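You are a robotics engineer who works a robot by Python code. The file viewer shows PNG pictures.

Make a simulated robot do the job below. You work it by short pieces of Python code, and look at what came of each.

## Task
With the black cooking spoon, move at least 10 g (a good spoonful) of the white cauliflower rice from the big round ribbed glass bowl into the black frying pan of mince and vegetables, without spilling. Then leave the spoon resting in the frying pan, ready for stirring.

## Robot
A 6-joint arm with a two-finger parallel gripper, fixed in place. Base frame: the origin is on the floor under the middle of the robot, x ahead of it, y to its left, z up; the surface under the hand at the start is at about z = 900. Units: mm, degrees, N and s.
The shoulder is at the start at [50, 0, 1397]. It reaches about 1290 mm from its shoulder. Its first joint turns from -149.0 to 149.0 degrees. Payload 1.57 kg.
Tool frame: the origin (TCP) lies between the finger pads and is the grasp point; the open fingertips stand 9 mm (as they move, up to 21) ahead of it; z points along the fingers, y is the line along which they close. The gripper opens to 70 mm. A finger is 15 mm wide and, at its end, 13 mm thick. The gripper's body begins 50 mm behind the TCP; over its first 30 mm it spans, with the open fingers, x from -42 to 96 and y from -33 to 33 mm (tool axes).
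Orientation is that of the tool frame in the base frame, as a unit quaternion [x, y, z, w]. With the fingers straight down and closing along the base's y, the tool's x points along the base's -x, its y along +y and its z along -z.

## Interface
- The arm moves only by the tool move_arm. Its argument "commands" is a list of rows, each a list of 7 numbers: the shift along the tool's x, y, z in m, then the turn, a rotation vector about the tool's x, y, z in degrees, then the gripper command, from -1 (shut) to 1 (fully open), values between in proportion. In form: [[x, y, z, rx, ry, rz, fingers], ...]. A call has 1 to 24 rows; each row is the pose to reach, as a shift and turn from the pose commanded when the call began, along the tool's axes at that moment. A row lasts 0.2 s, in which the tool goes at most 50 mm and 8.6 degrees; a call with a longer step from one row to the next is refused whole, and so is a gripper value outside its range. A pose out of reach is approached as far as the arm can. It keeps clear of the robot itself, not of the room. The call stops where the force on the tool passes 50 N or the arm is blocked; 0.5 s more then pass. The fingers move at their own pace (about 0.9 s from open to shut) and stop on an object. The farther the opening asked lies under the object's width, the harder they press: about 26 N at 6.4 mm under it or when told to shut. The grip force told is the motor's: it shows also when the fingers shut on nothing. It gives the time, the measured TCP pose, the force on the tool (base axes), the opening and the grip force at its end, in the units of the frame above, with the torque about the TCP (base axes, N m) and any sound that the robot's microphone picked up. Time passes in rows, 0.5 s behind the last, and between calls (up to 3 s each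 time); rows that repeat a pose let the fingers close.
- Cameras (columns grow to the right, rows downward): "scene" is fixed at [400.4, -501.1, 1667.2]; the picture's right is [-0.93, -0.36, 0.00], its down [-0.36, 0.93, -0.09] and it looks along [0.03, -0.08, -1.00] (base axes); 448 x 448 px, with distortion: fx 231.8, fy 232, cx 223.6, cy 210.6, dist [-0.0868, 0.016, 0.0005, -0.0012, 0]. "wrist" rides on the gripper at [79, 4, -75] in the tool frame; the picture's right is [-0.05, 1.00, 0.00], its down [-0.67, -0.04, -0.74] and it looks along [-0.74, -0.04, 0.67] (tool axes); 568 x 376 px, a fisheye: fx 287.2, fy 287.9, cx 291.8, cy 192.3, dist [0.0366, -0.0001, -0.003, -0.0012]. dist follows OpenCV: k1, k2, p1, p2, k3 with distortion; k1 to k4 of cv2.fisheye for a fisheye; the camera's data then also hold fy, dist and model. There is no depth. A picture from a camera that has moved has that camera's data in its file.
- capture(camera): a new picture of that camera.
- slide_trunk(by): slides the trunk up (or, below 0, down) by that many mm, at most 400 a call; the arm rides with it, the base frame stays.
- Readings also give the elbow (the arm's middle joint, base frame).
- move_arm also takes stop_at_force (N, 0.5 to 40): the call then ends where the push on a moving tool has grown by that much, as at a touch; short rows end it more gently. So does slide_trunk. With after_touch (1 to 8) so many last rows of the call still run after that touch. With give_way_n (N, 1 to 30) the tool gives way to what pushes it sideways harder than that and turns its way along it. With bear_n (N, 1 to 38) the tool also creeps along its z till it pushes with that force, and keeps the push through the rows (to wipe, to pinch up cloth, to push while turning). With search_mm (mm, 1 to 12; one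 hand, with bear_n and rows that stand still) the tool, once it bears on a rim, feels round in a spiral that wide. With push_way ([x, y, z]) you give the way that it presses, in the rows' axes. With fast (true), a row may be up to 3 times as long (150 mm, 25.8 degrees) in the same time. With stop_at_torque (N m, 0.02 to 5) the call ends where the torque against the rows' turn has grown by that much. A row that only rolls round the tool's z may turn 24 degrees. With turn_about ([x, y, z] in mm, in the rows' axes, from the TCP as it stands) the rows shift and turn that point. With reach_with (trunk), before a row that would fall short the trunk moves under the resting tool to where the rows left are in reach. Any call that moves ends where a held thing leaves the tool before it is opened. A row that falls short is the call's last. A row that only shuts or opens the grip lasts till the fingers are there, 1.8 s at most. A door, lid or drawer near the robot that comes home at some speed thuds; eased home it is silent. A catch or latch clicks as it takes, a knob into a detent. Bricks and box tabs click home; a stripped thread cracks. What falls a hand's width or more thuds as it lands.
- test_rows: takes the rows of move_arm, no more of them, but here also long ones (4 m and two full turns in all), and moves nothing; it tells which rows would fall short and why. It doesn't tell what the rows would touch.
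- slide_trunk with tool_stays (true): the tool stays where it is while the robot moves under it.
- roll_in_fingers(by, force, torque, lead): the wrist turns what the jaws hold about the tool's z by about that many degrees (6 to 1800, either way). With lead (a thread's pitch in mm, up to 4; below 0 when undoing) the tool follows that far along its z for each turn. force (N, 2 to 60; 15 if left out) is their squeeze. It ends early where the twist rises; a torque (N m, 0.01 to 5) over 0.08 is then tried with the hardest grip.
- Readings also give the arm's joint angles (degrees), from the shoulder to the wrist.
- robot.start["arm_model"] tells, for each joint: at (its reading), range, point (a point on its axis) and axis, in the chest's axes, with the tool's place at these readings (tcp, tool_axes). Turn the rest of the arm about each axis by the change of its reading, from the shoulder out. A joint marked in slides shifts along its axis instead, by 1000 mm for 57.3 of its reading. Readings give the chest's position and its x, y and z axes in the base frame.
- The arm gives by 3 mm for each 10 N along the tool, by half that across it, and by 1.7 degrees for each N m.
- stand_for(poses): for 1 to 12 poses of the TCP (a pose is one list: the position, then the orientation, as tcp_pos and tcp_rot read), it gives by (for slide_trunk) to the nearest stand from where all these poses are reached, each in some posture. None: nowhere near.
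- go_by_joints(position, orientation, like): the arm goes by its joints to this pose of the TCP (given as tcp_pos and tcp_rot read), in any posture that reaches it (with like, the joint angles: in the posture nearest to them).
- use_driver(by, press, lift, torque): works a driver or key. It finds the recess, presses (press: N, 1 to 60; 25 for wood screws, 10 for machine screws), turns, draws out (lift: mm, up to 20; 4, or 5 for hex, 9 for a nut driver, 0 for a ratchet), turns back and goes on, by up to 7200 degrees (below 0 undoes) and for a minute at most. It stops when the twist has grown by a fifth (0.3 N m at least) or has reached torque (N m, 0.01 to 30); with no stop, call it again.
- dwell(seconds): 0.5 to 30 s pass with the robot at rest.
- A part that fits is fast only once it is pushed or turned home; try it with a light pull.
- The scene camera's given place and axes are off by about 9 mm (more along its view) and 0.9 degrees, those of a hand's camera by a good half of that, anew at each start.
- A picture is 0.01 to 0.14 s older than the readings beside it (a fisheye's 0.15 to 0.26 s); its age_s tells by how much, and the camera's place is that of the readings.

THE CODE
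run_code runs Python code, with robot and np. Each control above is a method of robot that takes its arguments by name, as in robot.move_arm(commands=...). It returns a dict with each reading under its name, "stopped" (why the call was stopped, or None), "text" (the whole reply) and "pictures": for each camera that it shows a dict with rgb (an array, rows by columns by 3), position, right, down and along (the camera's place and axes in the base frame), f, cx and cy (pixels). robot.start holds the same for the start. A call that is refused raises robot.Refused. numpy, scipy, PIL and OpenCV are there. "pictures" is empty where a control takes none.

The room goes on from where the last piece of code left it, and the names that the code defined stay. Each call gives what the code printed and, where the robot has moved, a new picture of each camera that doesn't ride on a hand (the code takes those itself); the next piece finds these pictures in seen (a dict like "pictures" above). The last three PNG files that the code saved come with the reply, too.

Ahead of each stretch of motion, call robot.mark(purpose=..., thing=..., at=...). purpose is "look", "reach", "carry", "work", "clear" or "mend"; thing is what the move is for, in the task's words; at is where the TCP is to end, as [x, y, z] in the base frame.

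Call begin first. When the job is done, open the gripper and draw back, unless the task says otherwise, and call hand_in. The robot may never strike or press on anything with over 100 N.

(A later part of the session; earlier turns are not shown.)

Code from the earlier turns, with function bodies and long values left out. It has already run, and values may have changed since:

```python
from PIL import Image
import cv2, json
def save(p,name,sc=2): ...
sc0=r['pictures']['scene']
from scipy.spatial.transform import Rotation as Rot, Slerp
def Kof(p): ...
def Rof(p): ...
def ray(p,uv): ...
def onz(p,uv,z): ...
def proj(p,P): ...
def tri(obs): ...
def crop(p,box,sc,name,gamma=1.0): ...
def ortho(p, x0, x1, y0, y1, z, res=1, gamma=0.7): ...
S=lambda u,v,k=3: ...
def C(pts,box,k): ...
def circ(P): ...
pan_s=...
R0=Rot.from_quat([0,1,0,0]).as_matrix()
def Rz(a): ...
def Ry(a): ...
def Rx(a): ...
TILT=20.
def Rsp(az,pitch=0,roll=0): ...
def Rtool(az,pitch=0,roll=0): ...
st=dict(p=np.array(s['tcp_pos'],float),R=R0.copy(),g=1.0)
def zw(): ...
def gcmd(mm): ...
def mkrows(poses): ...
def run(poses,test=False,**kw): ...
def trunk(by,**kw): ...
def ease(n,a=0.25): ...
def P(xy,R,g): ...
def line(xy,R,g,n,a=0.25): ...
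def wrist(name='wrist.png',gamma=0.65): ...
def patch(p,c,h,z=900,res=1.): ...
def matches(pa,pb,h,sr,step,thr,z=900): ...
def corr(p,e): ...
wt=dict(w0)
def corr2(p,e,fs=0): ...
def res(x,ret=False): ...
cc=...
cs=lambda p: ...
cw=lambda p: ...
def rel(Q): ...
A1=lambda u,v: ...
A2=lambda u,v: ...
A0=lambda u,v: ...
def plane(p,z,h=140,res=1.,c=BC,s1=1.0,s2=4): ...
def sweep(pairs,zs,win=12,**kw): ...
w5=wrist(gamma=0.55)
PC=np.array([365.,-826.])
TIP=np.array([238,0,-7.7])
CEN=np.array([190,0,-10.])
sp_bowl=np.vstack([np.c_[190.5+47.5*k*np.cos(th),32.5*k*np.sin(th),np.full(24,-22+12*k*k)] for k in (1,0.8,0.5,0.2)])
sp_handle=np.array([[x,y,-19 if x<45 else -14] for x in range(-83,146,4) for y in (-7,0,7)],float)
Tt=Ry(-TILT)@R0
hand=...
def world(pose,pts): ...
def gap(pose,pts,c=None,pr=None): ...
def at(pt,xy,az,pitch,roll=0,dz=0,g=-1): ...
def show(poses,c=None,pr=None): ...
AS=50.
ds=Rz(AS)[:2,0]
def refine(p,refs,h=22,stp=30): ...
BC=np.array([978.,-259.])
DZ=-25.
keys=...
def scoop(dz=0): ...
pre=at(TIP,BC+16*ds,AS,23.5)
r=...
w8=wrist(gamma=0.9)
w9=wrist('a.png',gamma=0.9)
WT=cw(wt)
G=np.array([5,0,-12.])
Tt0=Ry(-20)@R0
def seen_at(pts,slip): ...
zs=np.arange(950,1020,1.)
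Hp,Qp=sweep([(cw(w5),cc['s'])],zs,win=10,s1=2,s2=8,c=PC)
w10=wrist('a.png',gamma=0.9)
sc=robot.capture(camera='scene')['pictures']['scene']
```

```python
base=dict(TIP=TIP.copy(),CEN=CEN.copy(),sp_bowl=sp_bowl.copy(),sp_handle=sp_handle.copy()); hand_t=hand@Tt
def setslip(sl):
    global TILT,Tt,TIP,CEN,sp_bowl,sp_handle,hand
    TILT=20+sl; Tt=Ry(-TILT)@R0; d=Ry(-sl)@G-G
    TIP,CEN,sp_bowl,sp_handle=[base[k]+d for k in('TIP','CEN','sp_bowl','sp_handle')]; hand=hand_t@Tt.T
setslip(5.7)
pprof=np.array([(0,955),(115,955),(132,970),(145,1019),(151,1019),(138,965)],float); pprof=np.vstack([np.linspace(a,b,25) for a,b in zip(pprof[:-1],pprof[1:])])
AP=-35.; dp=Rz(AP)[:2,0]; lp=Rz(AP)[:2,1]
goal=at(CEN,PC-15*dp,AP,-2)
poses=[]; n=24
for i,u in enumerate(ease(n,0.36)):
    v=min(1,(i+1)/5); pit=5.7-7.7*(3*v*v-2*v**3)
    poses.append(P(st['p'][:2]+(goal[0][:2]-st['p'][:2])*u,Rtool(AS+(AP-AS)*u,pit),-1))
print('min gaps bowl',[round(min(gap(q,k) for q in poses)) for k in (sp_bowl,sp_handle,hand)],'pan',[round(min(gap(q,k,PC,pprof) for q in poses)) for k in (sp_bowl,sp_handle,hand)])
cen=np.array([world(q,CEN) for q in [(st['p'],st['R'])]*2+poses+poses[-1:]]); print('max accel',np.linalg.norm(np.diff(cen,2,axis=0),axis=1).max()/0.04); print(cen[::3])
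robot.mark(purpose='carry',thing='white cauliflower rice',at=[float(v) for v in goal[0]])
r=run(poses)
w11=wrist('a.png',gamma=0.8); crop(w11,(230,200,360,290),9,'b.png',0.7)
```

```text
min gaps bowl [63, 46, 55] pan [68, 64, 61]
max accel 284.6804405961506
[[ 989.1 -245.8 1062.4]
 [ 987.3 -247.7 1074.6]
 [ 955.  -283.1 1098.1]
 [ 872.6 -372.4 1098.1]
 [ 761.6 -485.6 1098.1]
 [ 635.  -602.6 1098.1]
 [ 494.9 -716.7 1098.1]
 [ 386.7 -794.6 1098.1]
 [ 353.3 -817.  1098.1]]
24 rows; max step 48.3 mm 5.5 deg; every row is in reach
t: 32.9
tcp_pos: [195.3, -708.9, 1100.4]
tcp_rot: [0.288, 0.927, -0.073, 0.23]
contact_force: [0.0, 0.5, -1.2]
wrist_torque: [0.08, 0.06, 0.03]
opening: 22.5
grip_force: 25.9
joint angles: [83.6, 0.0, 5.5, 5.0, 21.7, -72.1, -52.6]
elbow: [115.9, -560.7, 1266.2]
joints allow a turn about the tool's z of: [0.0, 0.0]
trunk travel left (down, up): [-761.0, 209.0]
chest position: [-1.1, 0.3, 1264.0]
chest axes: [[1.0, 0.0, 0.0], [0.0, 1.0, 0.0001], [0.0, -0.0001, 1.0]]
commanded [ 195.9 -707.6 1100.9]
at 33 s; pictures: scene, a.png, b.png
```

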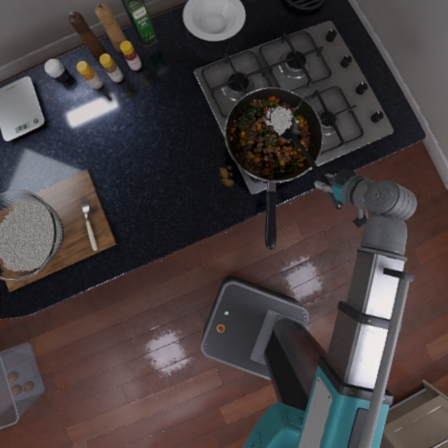

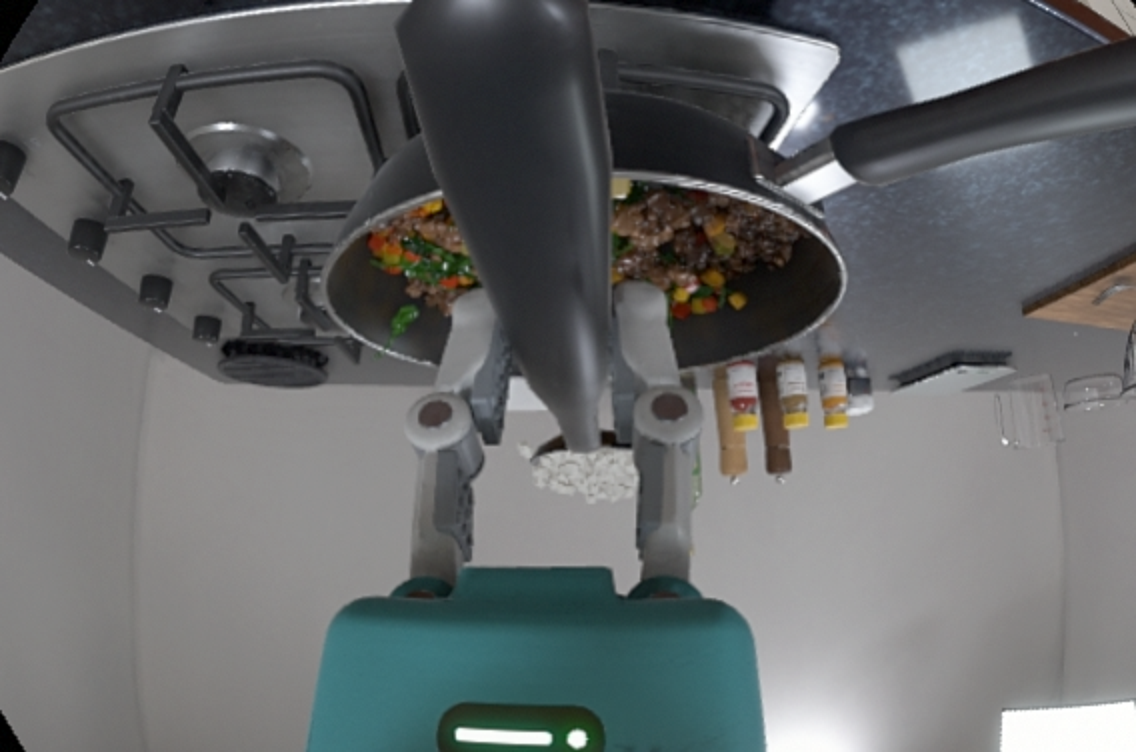

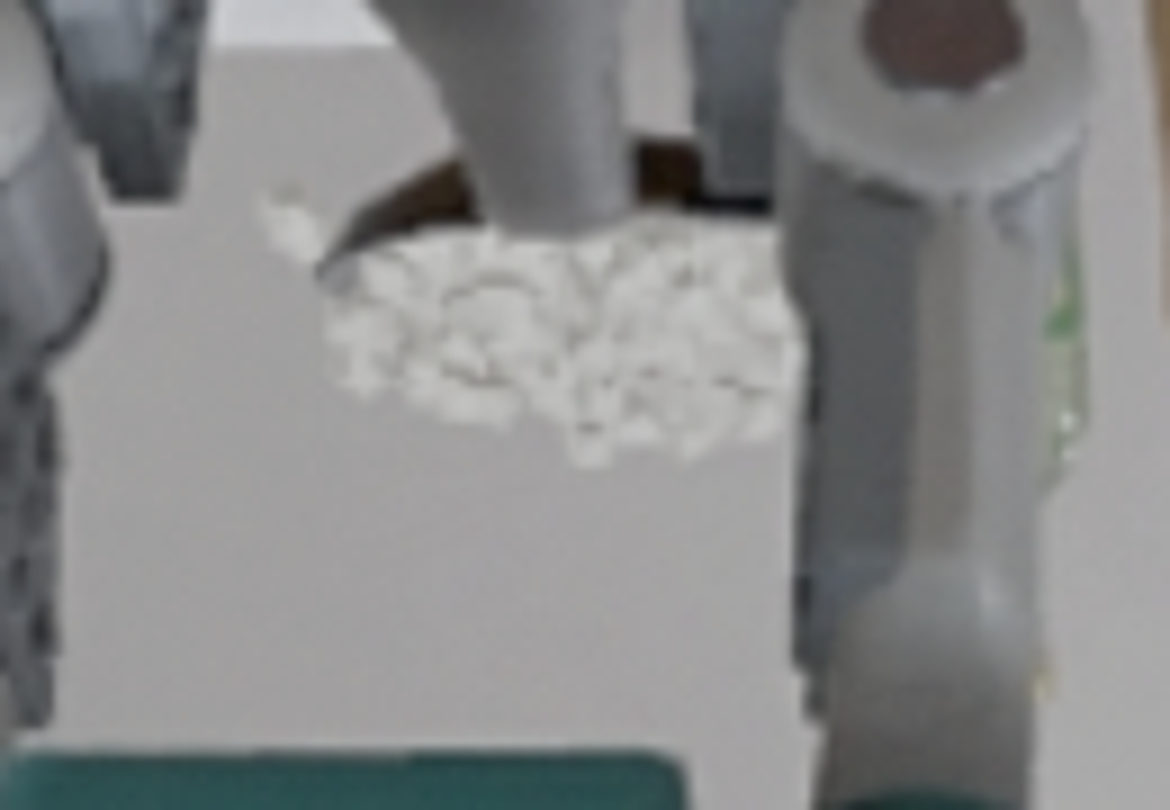

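```python
def scene(n=4):
    ps=[robot.capture(camera='scene')['pictures']['scene'] for _ in range(n)]; p=dict(ps[-1]); p['rgb']=np.mean([q['rgb'] for q in ps],0).round().astype(np.uint8); return p
sc3=scene()
d=(sc3['rgb'].astype(float)-sc0['rgb']*sc3['rgb'][:150,:200].mean()/sc0['rgb'][:150,:200].mean())
Image.fromarray(np.clip(128+3*d,0,255).astype(np.uint8)[60:320,:360]).resize((1440,1040),Image.BICUBIC).save('a.png')
Image.fromarray(ortho(cs(sc3),280,440,-900,-740,1108,0.2,0.7)).save('b.png')
w12=wrist('c.png'); crop(w12,(150,60,440,270),5,'c.png',0.7)
```

```text
at 33 s; pictures: a.png, b.png, c.png
```

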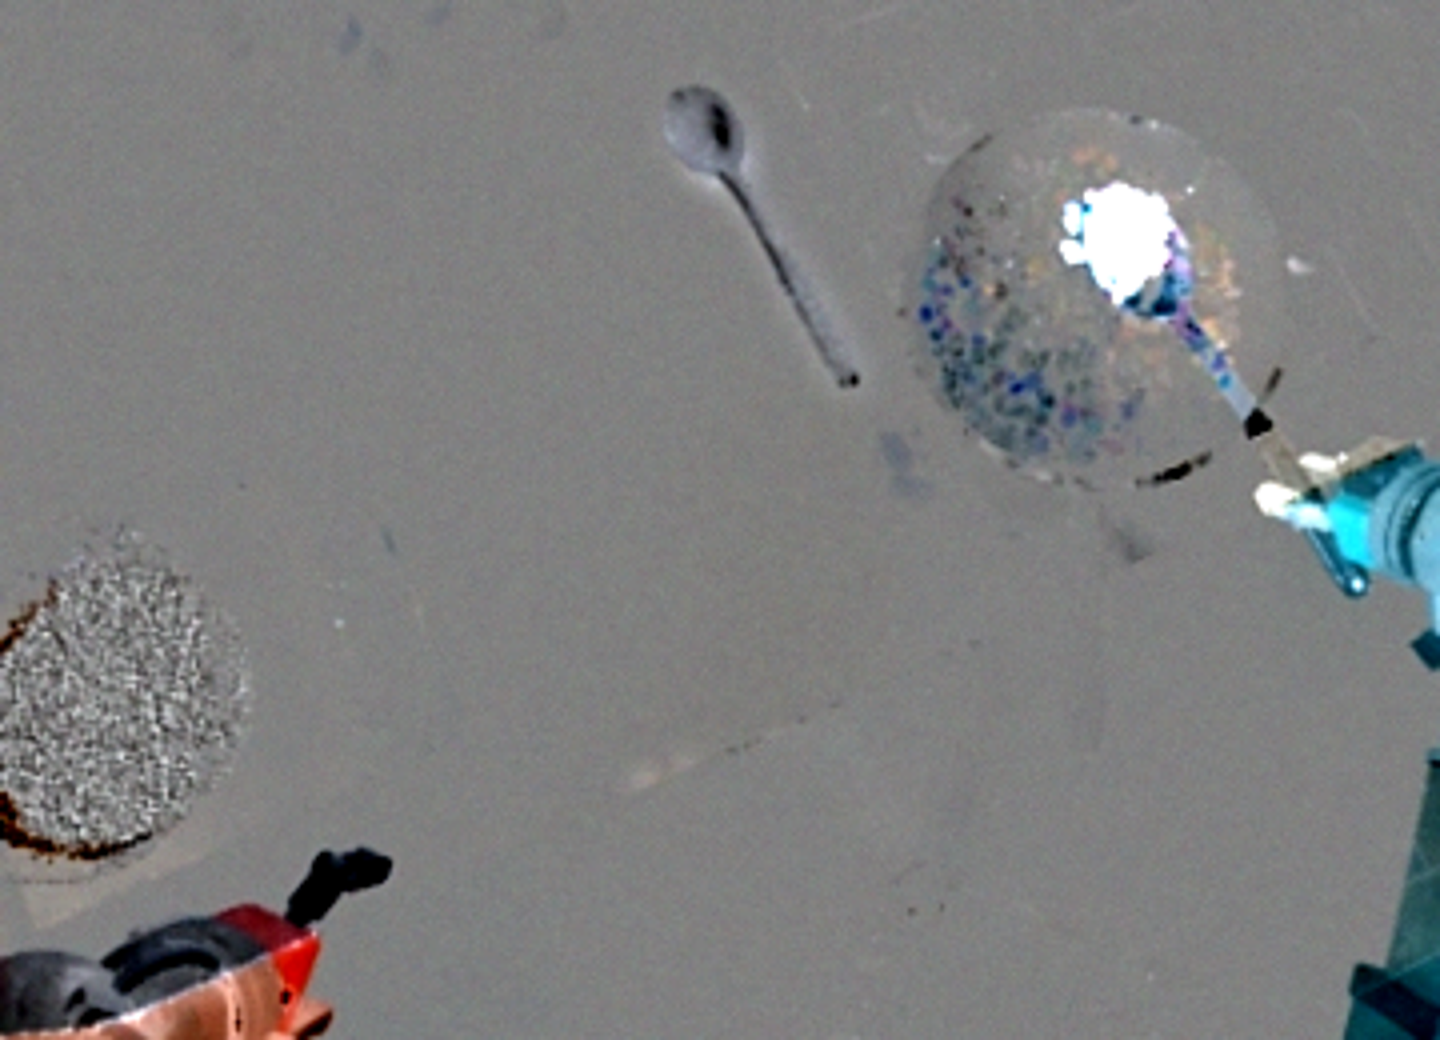

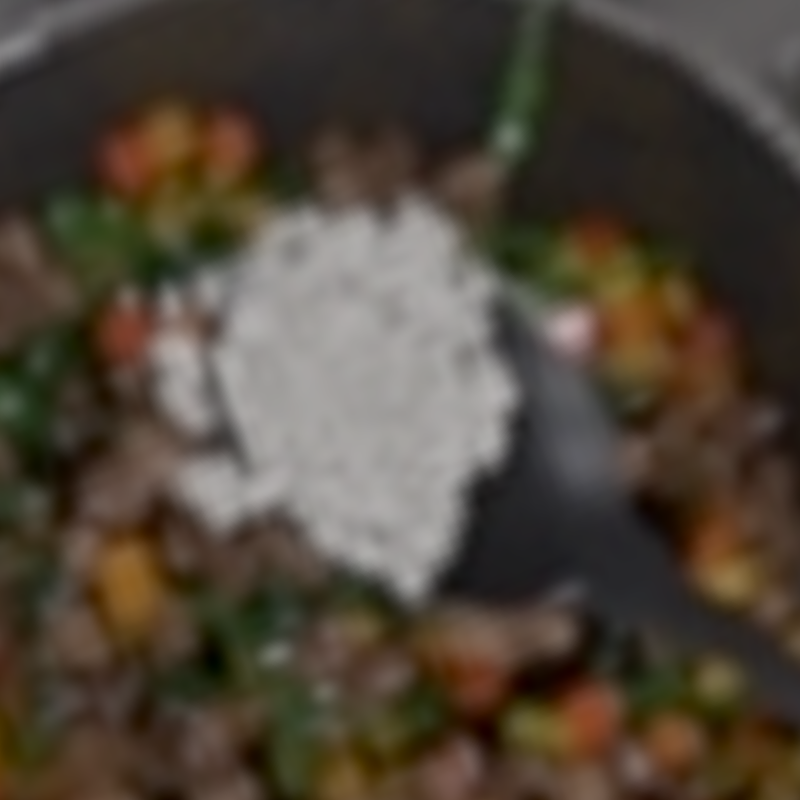

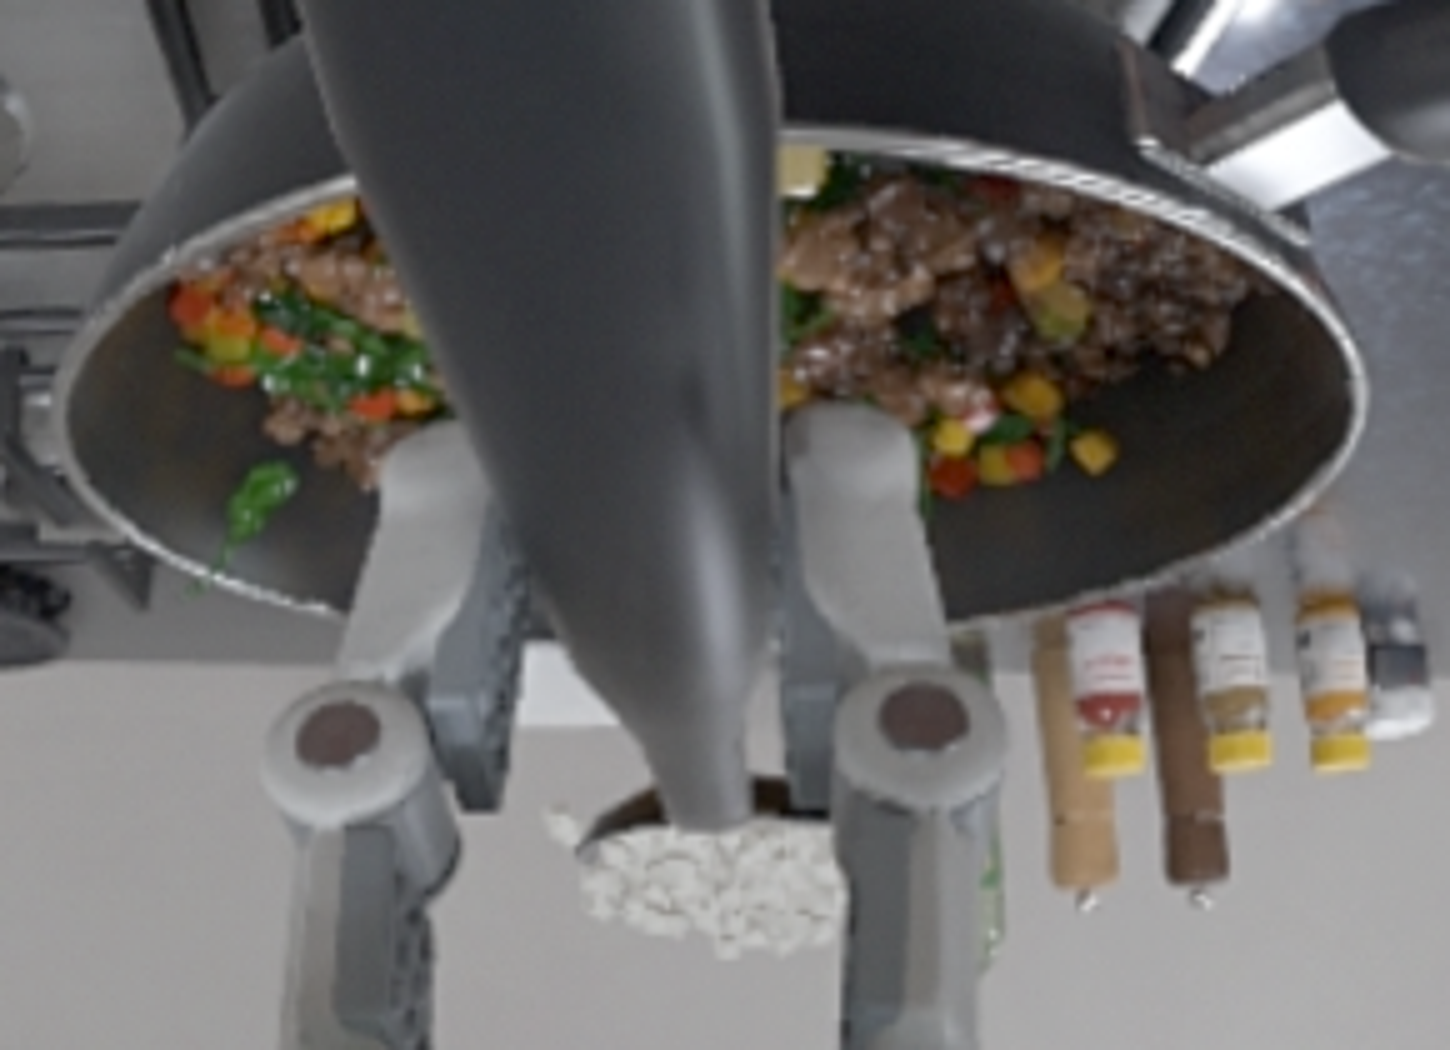

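```python
robot.mark(purpose='look',thing='white cauliflower rice',at=[float(v) for v in st['p']])
d1=robot.dwell(seconds=3); print(d1['text'])
W12=cw(w12)
pan_12=C([(350,184),(250,218),(160,272),(95,345),(62,410),(80,475),(150,540),(240,585),(330,612),(800,136),(920,148),(1050,172),(1180,215),(1280,275),(1345,340),(1360,400),(1325,475),(1240,545),(1130,590),(1000,622)],(150,60),5)
for z in (1010,1015,1020,1025): print(z,circ(onz(cc['s'],pan_s,z)),circ(onz(W12,pan_12,z)))
B=lambda u,v:C([(u,v)],(150,60),5)[0]; Sp=lambda u,v:C([(u,v)],(210,75),7)[0]
for a,b in (((1095,452),(150,441)),((953,477),(172,345)),((953,437),(233,406)),((1035,395),(235,478)),((372,405),(543,277)),((1058,315),(283,555)),((992,190),(408,665)),((805,165),(505,613)),((190,305),(675,358)),((790,390),(345,362))):
    Q,e=tri([(W12,B(*a)),(cc['s'],Sp(*b))]); print(Q,(Q[:2]-PC)@Rz(AP)[:2,:2],e)
```

```text
t: 35.9
tcp_pos: [195.3, -709.0, 1100.4]
tcp_rot: [0.288, 0.927, -0.073, 0.23]
contact_force: [0.5, 0.0, -0.2]
mean force: [-0.08, -0.05, -0.71]
wrist_torque: [0.07, 0.06, -0.02]
opening: 22.5
grip_force: 25.4
joint angles: [83.6, 0.0, 5.5, 5.0, 21.7, -72.1, -52.6]
elbow: [115.9, -560.7, 1266.2]
trunk travel left (down, up): [-761.0, 209.0]
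chest position: [-1.2, 0.3, 1264.0]
chest axes: [[1.0, 0.0, 0.0], [0.0, 1.0, 0.0001], [0.0, -0.0001, 1.0]]
1010 [ 364.7 -830.6  149.5    1.2] [ 372.6 -832.5  152.5    1. ]
1015 [ 365.  -828.1  148.4    1.2] [ 361.8 -824.5  146.3    1. ]
1020 [ 365.3 -825.7  147.3    1.2] [ 351.  -816.5  140.     0.9]
1025 [ 365.6 -823.2  146.2    1.2] [ 340.2 -808.5  133.8    0.9]
[ 484.9 -778.3  976.9] [ 70.9 107.8] [array([-1.2,  0.7]), array([-0.3,  0.6])]
[ 492.6 -828.8  970.1] [106.2  70.9] [array([-0.7,  0.3]), array([-0.2,  0.3])]
[ 456.2 -809.9  973.4] [65.5 65.5] [array([-0.8,  0.4]), array([-0.3,  0.4])]
[ 443.4 -778.   973.6] [36.7 84.3] [array([-1. ,  0.6]), array([-0.3,  0.4])]
[ 343.5 -929.1  966.4] [ 41.5 -96.8] [array([ 0.3, -0.1]), array([ 0.1, -0.1])]
[ 410.6 -754.8  969.4] [-3.5 84.5] [array([-0.4,  0.2]), array([-0.1,  0.2])]
[ 339.9 -732.2  974.7] [-74.3  62.5] [array([ 4.6, -2.4]), array([ 0.9, -1.4])]
[ 309.1 -763.4  976.7] [-81.7  19.2] [array([-1.1,  0.6]), array([-0.3,  0.3])]
[ 272.7 -914.9  966.7] [ -24.6 -125.8] [array([ 0.3, -0.2]), array([ 0.1, -0.1])]
[ 418.1 -846.8  965.1] [55.4 13.5] [array([-4.4,  2.5]), array([-1.5,  1.8])]
at 36 s; pictures: scene
```

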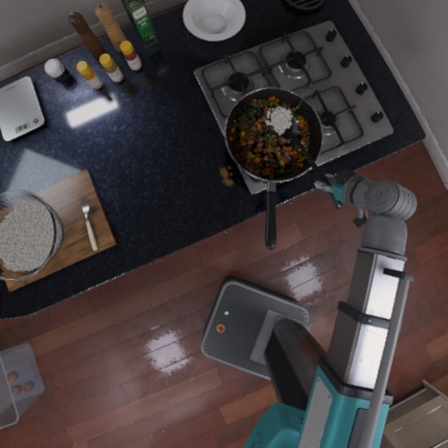

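```python
from scipy.optimize import brentq
PC=np.array([364.,-826.]); PZ=1015.
pprof=np.array([(0,978),(132,978),(144,1015),(150,1015),(138,965)],float); pprof=np.vstack([np.linspace(a,b,40) for a,b in zip(pprof[:-1],pprof[1:])])
z0=world((st['p'],st['R']),CEN)[2]
poses=[]; n=18
for i,u in enumerate(ease(n,0.3)):
    v=min(1,(i+1)/11); zc=z0+(1036-z0)*(3*v*v-2*v**3); ro=-78*u
    xy=PC-15*dp+8*u*lp
    pit=brentq(lambda p_:world(at(CEN,xy,AP,p_,ro),CEN)[2]-zc,-10,55)
    poses.append(at(CEN,xy,AP,pit,ro)); print(round(pit,1),round(ro,1),end=' | ')
PD,RD=pit,ro
poses+=poses[-1:]*2
print(); show(poses[::3])
robot.mark(purpose='work',thing='white cauliflower rice',at=[float(v) for v in poses[-1][0]])
if min(gap(q,sp_bowl,PC,pprof) for q in poses)>10 and mkrows(poses)[2]<8.5: r=run(poses)
w13=wrist('a.png',gamma=0.8)
```

```text
-1.7 -0.2 | -0.9 -1.3 | 0.5 -4.1 | 2.4 -8.5 | 4.9 -14.3 | 8.2 -20.5 | 11.9 -26.6 | 16.1 -32.8 | 20.5 -39.0 | 25.1 -45.2 | 29.4 -51.4 | 33.7 -57.6 | 38.2 -63.8 | 42.6 -69.5 | 46.1 -74.0 | 48.1 -76.7 | 49.0 -77.8 | 49.1 -78.0 | 
tcp [ 195.  -707.6 1100.5] tip [ 391.  -844.9 1100.4] cen [ 351.7 -817.4 1096.7] gaps 673 710 738
tcp [ 196.9 -706.2 1096.7] tip [ 391.8 -844.  1079.8] cen [ 352.2 -816.7 1079.5] gaps 670 709 729
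tcp [ 203.9 -705.4 1102.4] tip [ 392.7 -841.5 1046.8] cen [ 353.3 -815.2 1054.7] gaps 670 708 701
tcp [ 218.7 -710.4 1124.5] tip [ 391.5 -837.6 1018.6] cen [ 354.4 -813.6 1037.4] gaps 675 707 673
tcp [ 239.4 -720.4 1157.5] tip [ 388.1 -832.3 1007.1] cen [ 355.5 -812.  1036. ] gaps 683 707 658
tcp [ 258.3 -731.2 1179.8] tip [ 384.1 -827.7 1000.6] cen [ 356.2 -811.  1036. ] gaps 688 707 655
tcp [ 260.3 -732.4 1181.8] tip [ 383.6 -827.2 1000. ] cen [ 356.3 -810.8 1036. ] gaps 688 707 655
20 rows; max step 14.4 mm 7.7 deg; every row is in reach
t: 40.2
tcp_pos: [261.3, -733.8, 1181.0]
tcp_rot: [-0.137, 0.842, -0.429, -0.298]
contact_force: [0.7, -0.9, -1.0]
mean force: [0.01, 0.0, -0.82]
wrist_torque: [0.03, -0.01, -0.01]
opening: 22.5
grip_force: 26.3
joint angles: [64.3, 0.0, 5.1, 4.6, -56.8, -56.0, -64.0]
elbow: [285.3, -494.2, 1266.1]
joints allow a turn about the tool's z of: [230.0, -100.0]
trunk travel left (down, up): [-761.0, 209.0]
chest position: [-1.1, 0.3, 1264.8]
chest axes: [[1.0, 0.0, 0.0], [0.0, 1.0, 0.0001], [0.0, -0.0001, 1.0]]
commanded [ 260.3 -732.4 1181.8]
at 40 s; pictures: scene, a.png
```

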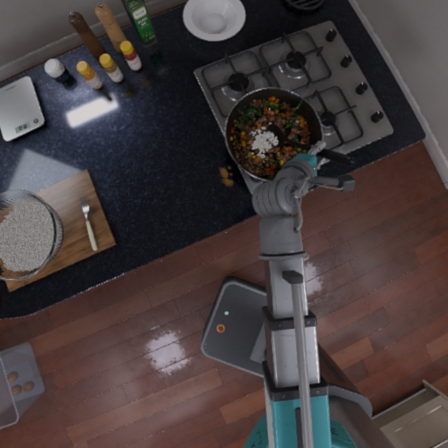

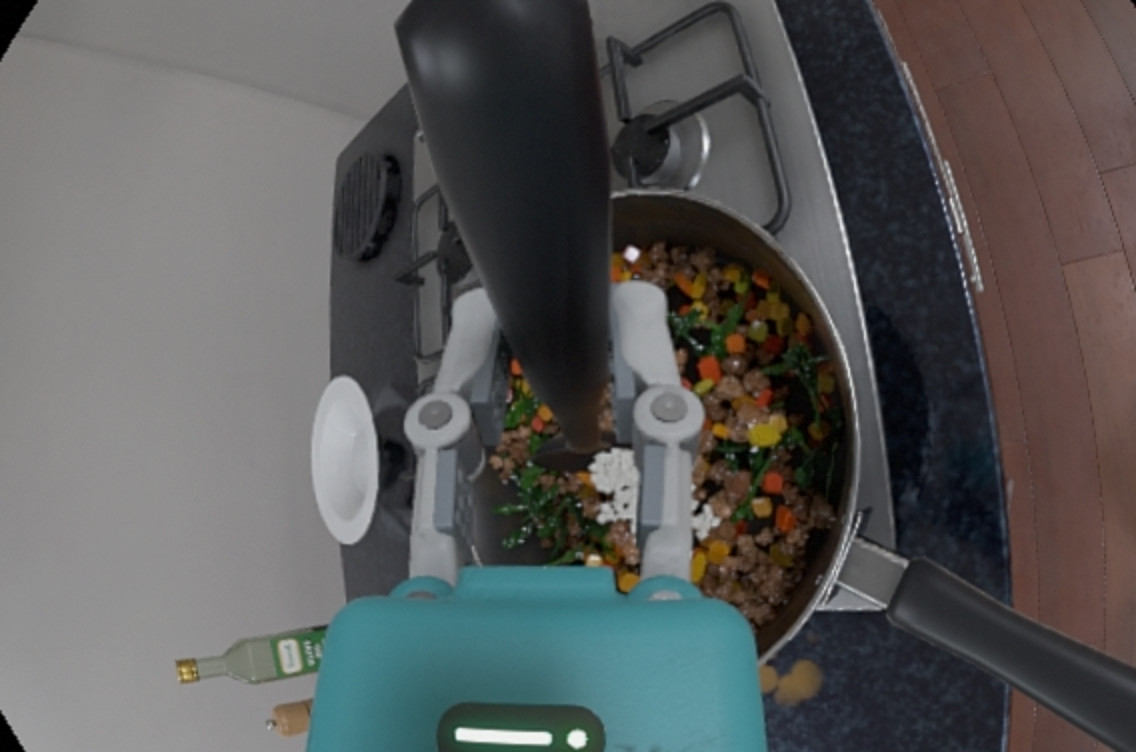

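```python
w14=wrist('a.png',gamma=0.8); crop(w14,(230,190,390,300),8,'a.png',0.7)
sc4=scene(); crop(sc4,(220,82,330,190),10,'b.png',0.65)
```

```text
at 44 s; pictures: a.png, b.png
```

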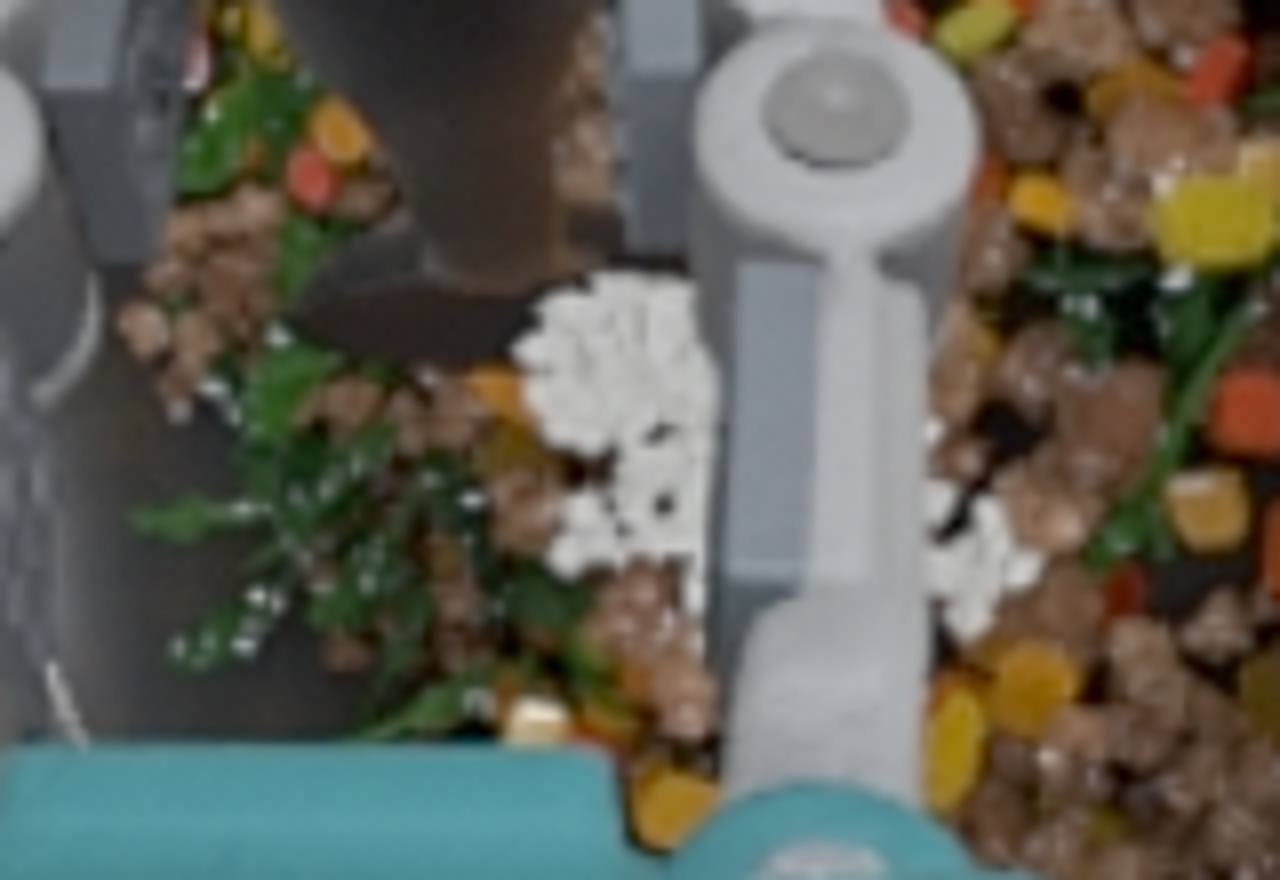

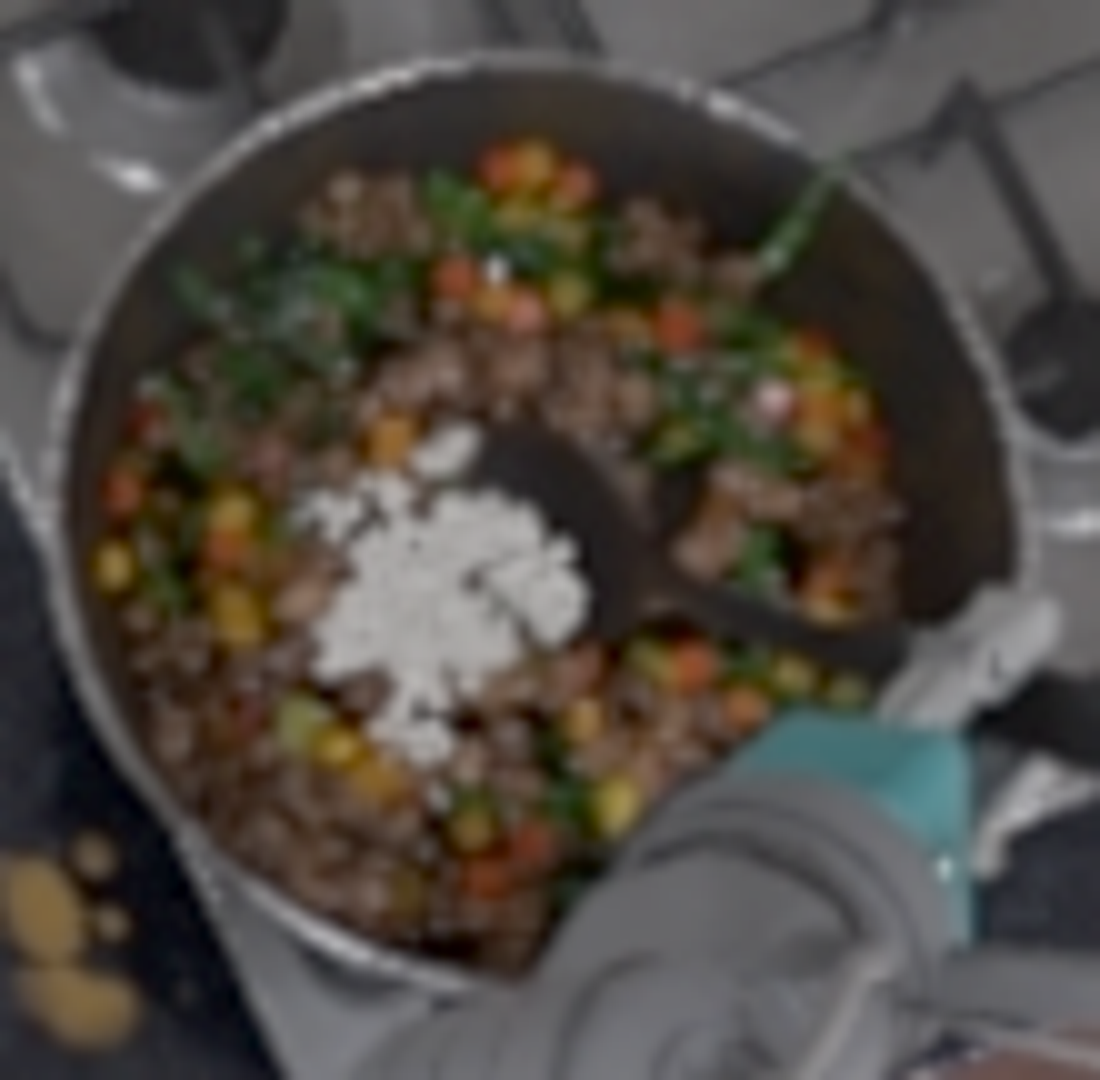

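```python
def atR(pt,xy,Rs,g=-1): return P(np.array(xy)-(Rs@pt)[:2],Rs@Tt,g)
Rs0=st['R']@Tt.T; a0,t0,ps0=Rot.from_matrix(Rs0).as_euler('ZYZ',degrees=True); print(a0,t0,ps0)
c0=world((st['p'],st['R']),CEN)
poses=[]
for u in ease(8,0.25):
    poses.append(atR(CEN,c0[:2]+u*np.array([12,6]),Rz(a0)@Ry(t0+(112-t0)*u)@Rz(ps0+(-8-ps0)*u)))
show(poses,PC,pprof)
robot.mark(purpose='work',thing='white cauliflower rice',at=[float(v) for v in poses[-1][0]])
if min(gap(q,sp_bowl,PC,pprof) for q in poses)>10 and mkrows(poses)[2]<8.5: r=run(poses)
```

```text
45.868643206480506 82.1809551133247 -40.244249729621295
tcp [ 264.  -732.5 1183.5] tip [ 383.2 -827.   998.8] cen [ 356.7 -810.7 1035.4] gaps 15 87 139
tcp [ 281.  -732.6 1191.2] tip [ 381.  -825.9  994.9] cen [ 358.3 -809.8 1034.1] gaps 13 89 148
tcp [ 303.6 -732.1 1201.7] tip [ 377.8 -824.8  993.9] cen [ 360.3 -808.8 1035.8] gaps 13 94 154
tcp [ 327.8 -731.3 1213.3] tip [ 374.2 -823.7  997.6] cen [ 362.3 -807.8 1041.3] gaps 18 102 163
tcp [ 353.  -730.3 1226. ] tip [ 370.3 -822.8 1006. ] cen [ 364.3 -806.8 1051. ] gaps 27 113 173
tcp [ 378.8 -729.5 1239.8] tip [ 366.3 -821.8 1019.4] cen [ 366.3 -805.8 1064.7] gaps 42 128 184
tcp [ 400.  -729.1 1251.7] tip [ 362.9 -820.9 1033.9] cen [ 367.9 -805.  1078.9] gaps 57 143 195
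tcp [ 404.7 -729.1 1254.4] tip [ 362.2 -820.7 1037.5] cen [ 368.3 -804.8 1082.4] gaps 60 146 197
8 rows; max step 29.3 mm 7.3 deg; every row is in reach
t: 45.9
tcp_pos: [403.8, -729.6, 1253.7]
tcp_rot: [-0.26, 0.679, -0.327, -0.603]
contact_force: [-0.9, -0.3, -0.9]
wrist_torque: [0.05, -0.03, 0.01]
opening: 22.5
grip_force: 26.2
joint angles: [51.2, 0.0, 8.2, 7.7, -86.6, -79.5, -83.1]
elbow: [462.9, -512.5, 1265.3]
joints allow a turn about the tool's z of: [250.0, -90.0]
trunk travel left (down, up): [-761.0, 209.0]
chest position: [0.3, 0.6, 1264.7]
chest axes: [[1.0, 0.0, -0.0001], [0.0, 1.0, 0.0001], [0.0001, -0.0001, 1.0]]
commanded [ 404.7 -729.1 1254.4]
at 46 s; pictures: scene
```

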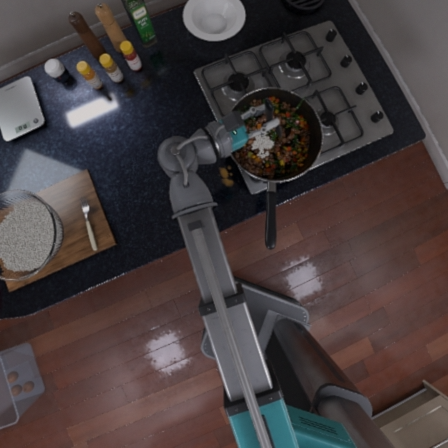

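```python
w15=wrist('c.png',gamma=0.8); crop(w15,(230,190,390,300),8,'a.png',0.7)
sc5=scene(); crop(sc5,(220,82,330,190),10,'b.png',0.65)
```

```text
at 46 s; pictures: c.png, a.png, b.png
```

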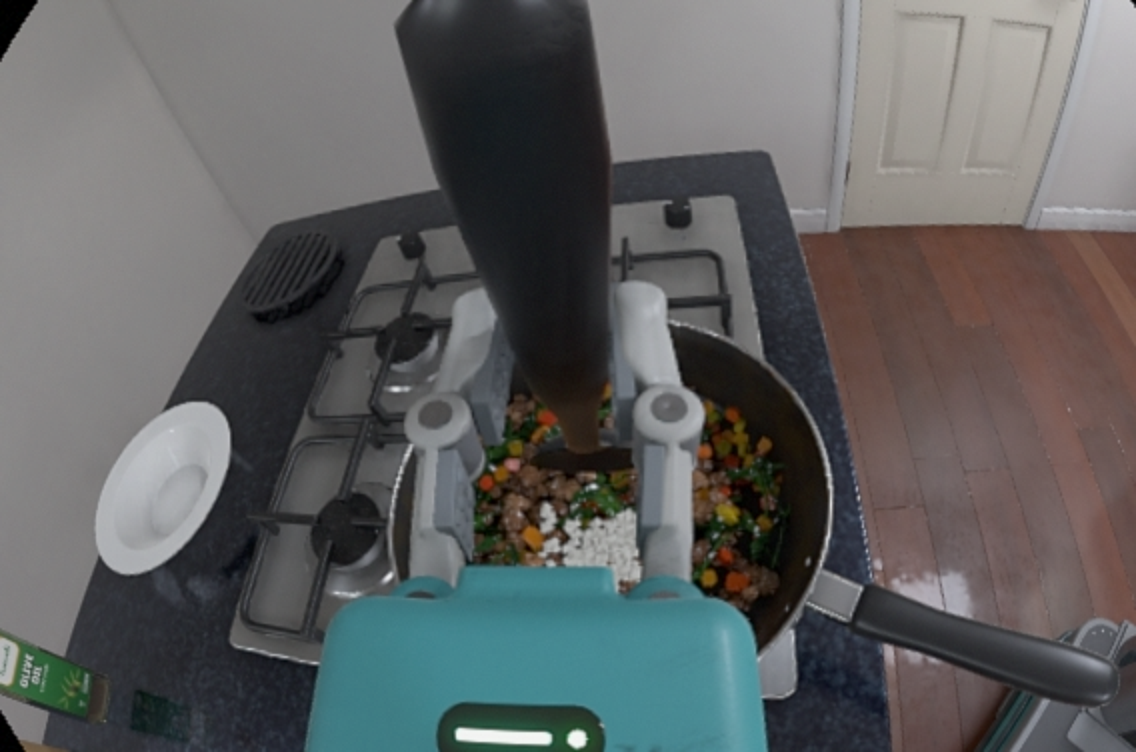

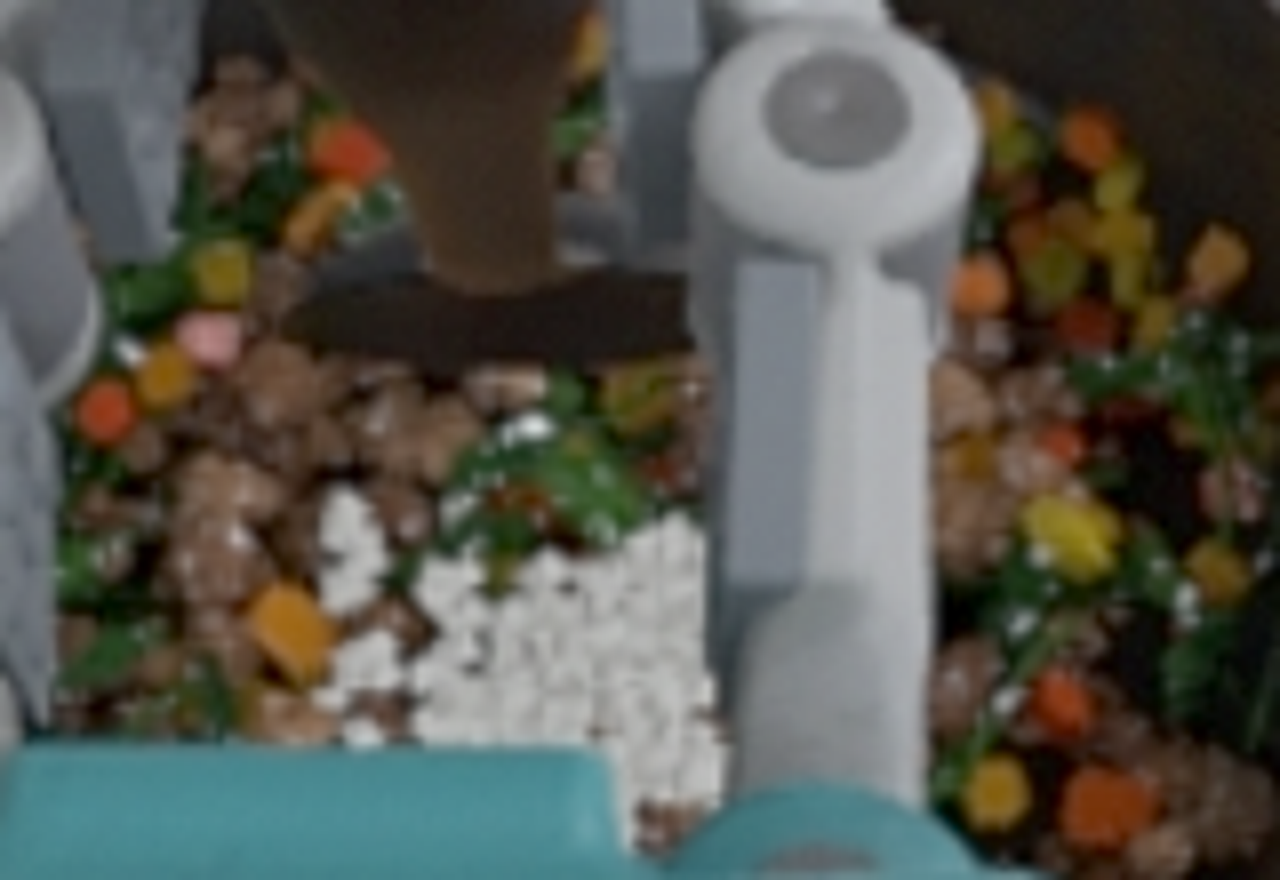

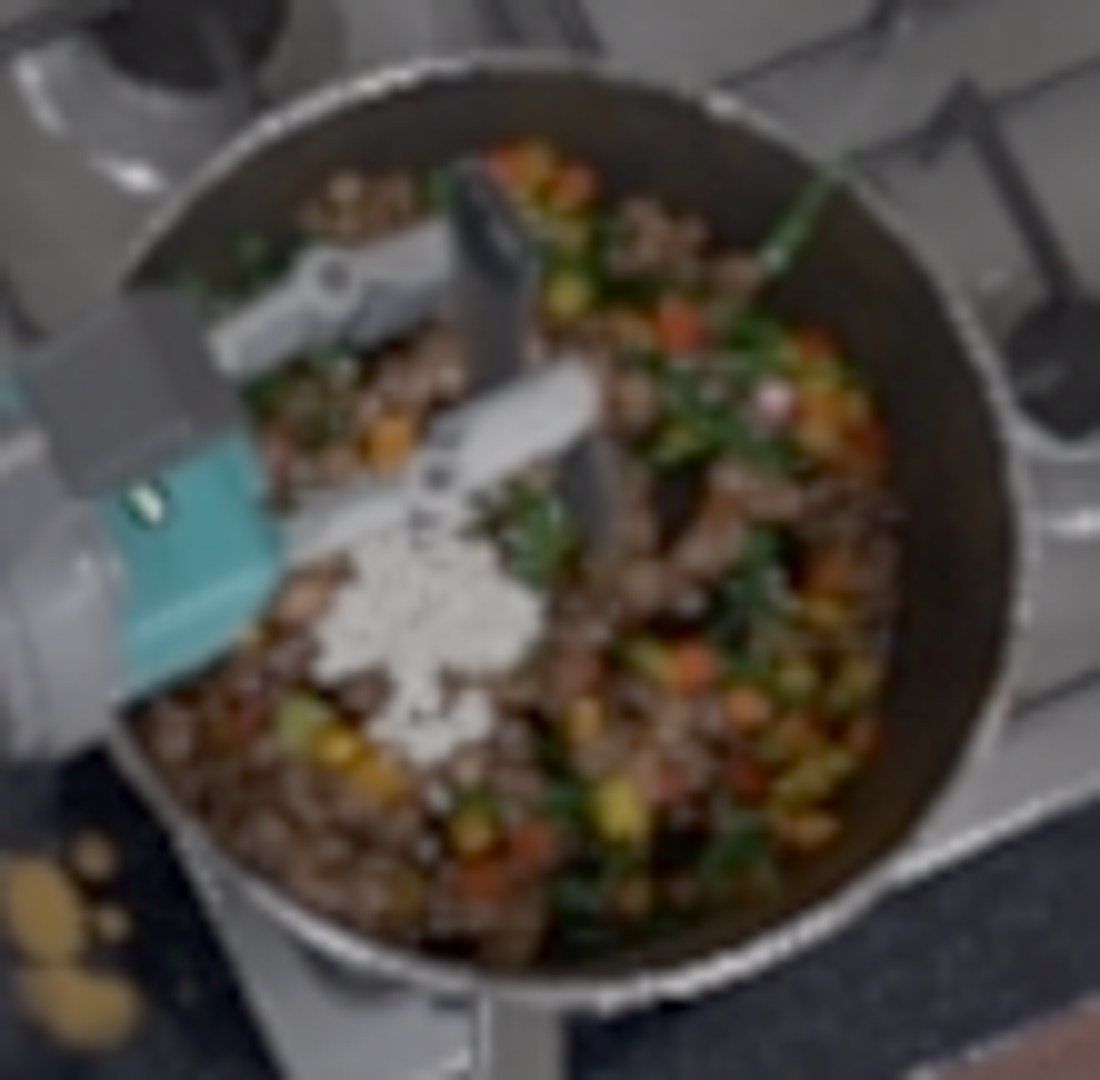

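```python
robot.mark(purpose='look',thing='white cauliflower rice',at=[float(v) for v in st['p']])
d2=robot.dwell(seconds=3); print(d1['mean force'],d2['mean force'])
def whitearea(p,z,box):
    o=ortho(p,*box,z,1,1.0).astype(float); return ((o.min(2)>85)&(o.max(2)-o.min(2)<25)).sum()
print('on spoon mm2',whitearea(cs(sc3),1108,(330,420,-870,-770)),'in pan',whitearea(cs(sc5),980,(330,440,-830,-740)))
zs=np.arange(955,1010,1.)
Hp,Qp=sweep([(cw(w15),cs(sc5))],zs,win=7,s1=1.5,s2=6,c=PC)
print('rows y -100..100, cols x -100..120'); print(Hp[40:241:20,40:261:20].astype(int)); print((Qp[40:241:20,40:261:20]*100).astype(int))
print(onz(cs(sc5),C([(420,610),(420,740),(330,510),(530,610)],(220,82),10),980))
Hp2,Qp2=sweep([(cw(w14),cs(sc4))],zs,win=7,s1=1.5,s2=6,c=PC)
print(Hp2[40:241:20,40:261:20].astype(int)); print((Qp2[40:241:20,40:261:20]*100).astype(int))
```

```text
[-0.08, -0.05, -0.71] [-0.1, -0.05, -0.53]
on spoon mm2 3554 in pan 3681
rows y -100..100, cols x -100..120
[[1003  987  955  997  955  955 1009  967  955  958  990  971]
 [ 955 1009  955 1009 1007  955  955  990  982  991 1009  982]
 [ 968  955  996  976  963  968  980  995 1009 1009  964 1001]
 [ 955 1009  989 1009  961  990  955 1009  955  961  993  991]
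 [1009  974  987  998  955 1009  989  955  974 1009 1009  957]
 [ 955  990 1007 1009 1007  955  955  973 1009  956  955  999]
 [ 999 1005 1009 1009 1009 1009 1009 1001  955  995  986  963]
 [1000 1002 1009  964  992  990  992 1004 1002  980 1009  963]
 [1003 1003 1003  963  962 1008 1009  955  955 1009  955 1003]
 [ 981  994 1008  986 1009  997  957  986  990  955 1004  994]
 [ 977  974  980 1002  993 1009 1009  974 1006 1002  996 1009]]
[[ 25  28  30  36  17   5  27  26  48  46  34  11]
 [ 13  14  15  30  20  25   6  27  49  51  35   2]
 [ 10  13  34  22  24   5   5   9  39  39  26  13]
 [-21  -1   6  23  10  36  51   0  16  10  22  -3]
 [  3  22  10  22  -6  21  20  31  41  19  -8   8]
 [ 11  23  28  15  11  21  12  18  28  47  23   6]
 [ 49  33  32  17  40  57  22   1  21  42  43   0]
 [ 84  55   0  31  25  39  16 -18  13  49  20   8]
 [ 49  49  32  15  -4  14   4   2   0  30  11   9]
 [ 18  56  44  13  -3  14  23  28  22   3  16 -17]
 [ 18  30  36  35   0  -1  29  42  23  12  34  25]]
[[ 389.4 -799.5  980. ]
 [ 375.1 -759.8  980. ]
 [ 427.  -819.8  980. ]
 [ 357.2 -812.5  980. ]]
[[ 958  993 1009  976  976  974 1002  958  955 1003  973  987]
 [ 956 1009  982 1009  977  979  980  978 1009  979  976  975]
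 [ 955 1007  967  981  965 1009  968  961  984  955 1003  968]
 [ 955 1009  955 1009 1007  981  993  955  957  973  955  959]
 [ 958  968  955  984  986 1000  994  993  956  981  958  972]
 [ 980  955  955 1009  968 1008  995  990  957  962 1002  980]
 [ 955  955  955  955  955  955  955  967  961  964 1008  999]
 [ 955  974  963  955  955  955  966  962  967  963  984  975]
 [ 995 1009  964  966  959  962  955  988 1007  968  987 1007]
 [ 975  955  955  955  989  984  956  997  955  969 1006  961]
 [ 989  962 1009  965  986  986  964  957 1009  986 1009  955]]
[[29 24 17 57 30 44 33 35 61 32 67 24]
 [19 13  9 47  4  0 47 43 24 42 46 33]
 [40  6 41 33 10 -2 16 37 26 40 28 44]
 [47 22 37  8 25 16 27 23 57 44 24 49]
 [ 2 -2 30 43 21 37 43 24 36 51 13 49]
 [ 2 35 63 28 53 70 53 53 58 34 43 34]
 [12 49 71 25 35 46 22 22 16 42 26 37]
 [41 23 38 39 66 61 34 18 40 58 62  7]
 [21 14 37 43 32 50 32 13 32 35 19 17]
 [11 -6 39 46 27 44 44 33 13 21 18 31]
 [32 42 -1 20 32 30 53 22 -9 30 26 23]]
at 49 s; pictures: scene
```

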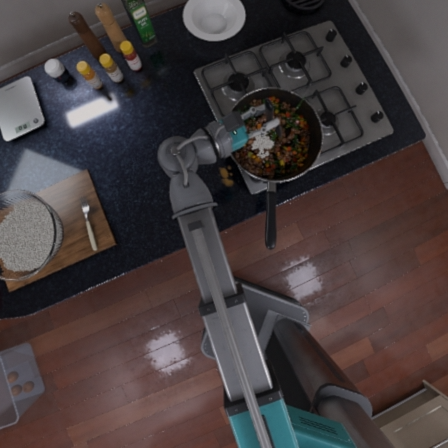

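```python
AR=-43.; dr=Rz(AR)[:2,0]; lr=Rz(AR)[:2,1]
Rs0=st['R']@Tt.T; Rs1=Rsp(AR,10); c0=world((st['p'],st['R']),CEN)[:2]; c1=PC+58*dr-12*lr
sl=Slerp([0,1],Rot.from_matrix([Rs0,Rs1])); print(np.degrees(Rot.from_matrix(Rs0.T@Rs1).magnitude()))
poses=[atR(CEN,c0+(c1-c0)*u,sl(min(u,1)).as_matrix()) for u in ease(20,0.2)]
show(poses,PC,pprof); run(poses,test=True)
```

```text
123.67811849539478
tcp [ 404.  -729.6 1253.6] tip [ 362.5 -820.9 1036.4] cen [ 368.4 -805.1 1081.3] gaps 59 145 196
tcp [ 399.6 -732.3 1248.5] tip [ 364.5 -822.  1029.5] cen [ 369.  -806.4 1074.7] gaps 52 139 192
tcp [ 389.8 -737.9 1237.1] tip [ 368.8 -824.5 1015. ] cen [ 370.3 -809.4 1060.7] gaps 37 124 182
tcp [ 375.8 -744.8 1221. ] tip [ 374.8 -828.1  996.7] cen [ 372.1 -813.6 1042.4] gaps 18 106 170
tcp [ 360.8 -751.  1203.9] tip [ 381.1 -832.2  979.7] cen [ 373.9 -817.9 1025. ] gaps 1 87 158
tcp [ 345.8 -756.2 1186.9] tip [ 387.4 -836.6  965.4] cen [ 375.8 -822.2 1009.7] gaps 1 71 147
tcp [ 331.2 -760.3 1170.3] tip [ 393.5 -841.3  954. ] cen [ 377.7 -826.6  996.9] gaps 1 56 138
tcp [ 317.1 -763.2 1154.4] tip [ 399.4 -846.2  945.7] cen [ 379.5 -830.9  986.6] gaps 1 44 121
tcp [ 303.9 -765.1 1139.6] tip [ 405.  -851.5  940.7] cen [ 381.4 -835.3  979.2] gaps 0 34 104
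tcp [ 291.9 -766.  1126. ] tip [ 410.2 -857.   939. ] cen [ 383.3 -839.6  974.8] gaps 0 26 89
tcp [ 281.3 -765.9 1114. ] tip [ 415.  -862.7  940.8] cen [ 385.1 -844.   973.4] gaps 0 22 76
tcp [ 272.3 -765.  1103.7] tip [ 419.3 -868.6  945.9] cen [ 387.  -848.3  975.1] gaps 1 21 64
tcp [ 265.2 -763.3 1095.3] tip [ 423.1 -874.8  954.3] cen [ 388.9 -852.6  979.8] gaps 1 22 55
tcp [ 260.1 -760.8 1089.1] tip [ 426.3 -881.   965.8] cen [ 390.8 -857.   987.5] gaps 1 26 48
tcp [ 257.2 -757.9 1085. ] tip [ 428.9 -887.4  980.2] cen [ 392.6 -861.3  998. ] gaps 1 33 44
tcp [ 256.4 -754.5 1083.2] tip [ 430.9 -893.9  997.3] cen [ 394.5 -865.7 1011.1] gaps 16 43 43
tcp [ 257.8 -751.  1083.7] tip [ 432.2 -900.  1015.6] cen [ 396.3 -869.8 1025.7] gaps 33 51 46
tcp [ 260.1 -748.4 1085.3] tip [ 432.9 -904.5 1030. ] cen [ 397.6 -872.8 1037.5] gaps 42 53 49
tcp [ 261.5 -747.2 1086.3] tip [ 433.1 -906.5 1036.9] cen [ 398.1 -874.1 1043.1] gaps 43 54 50
tcp [ 261.7 -747.1 1086.5] tip [ 433.1 -906.8 1038. ] cen [ 398.2 -874.3 1044. ] gaps 43 54 50
20 rows; max step 23.6 mm 7.7 deg; every row is in reach
at 49 s; pictures: scene
```

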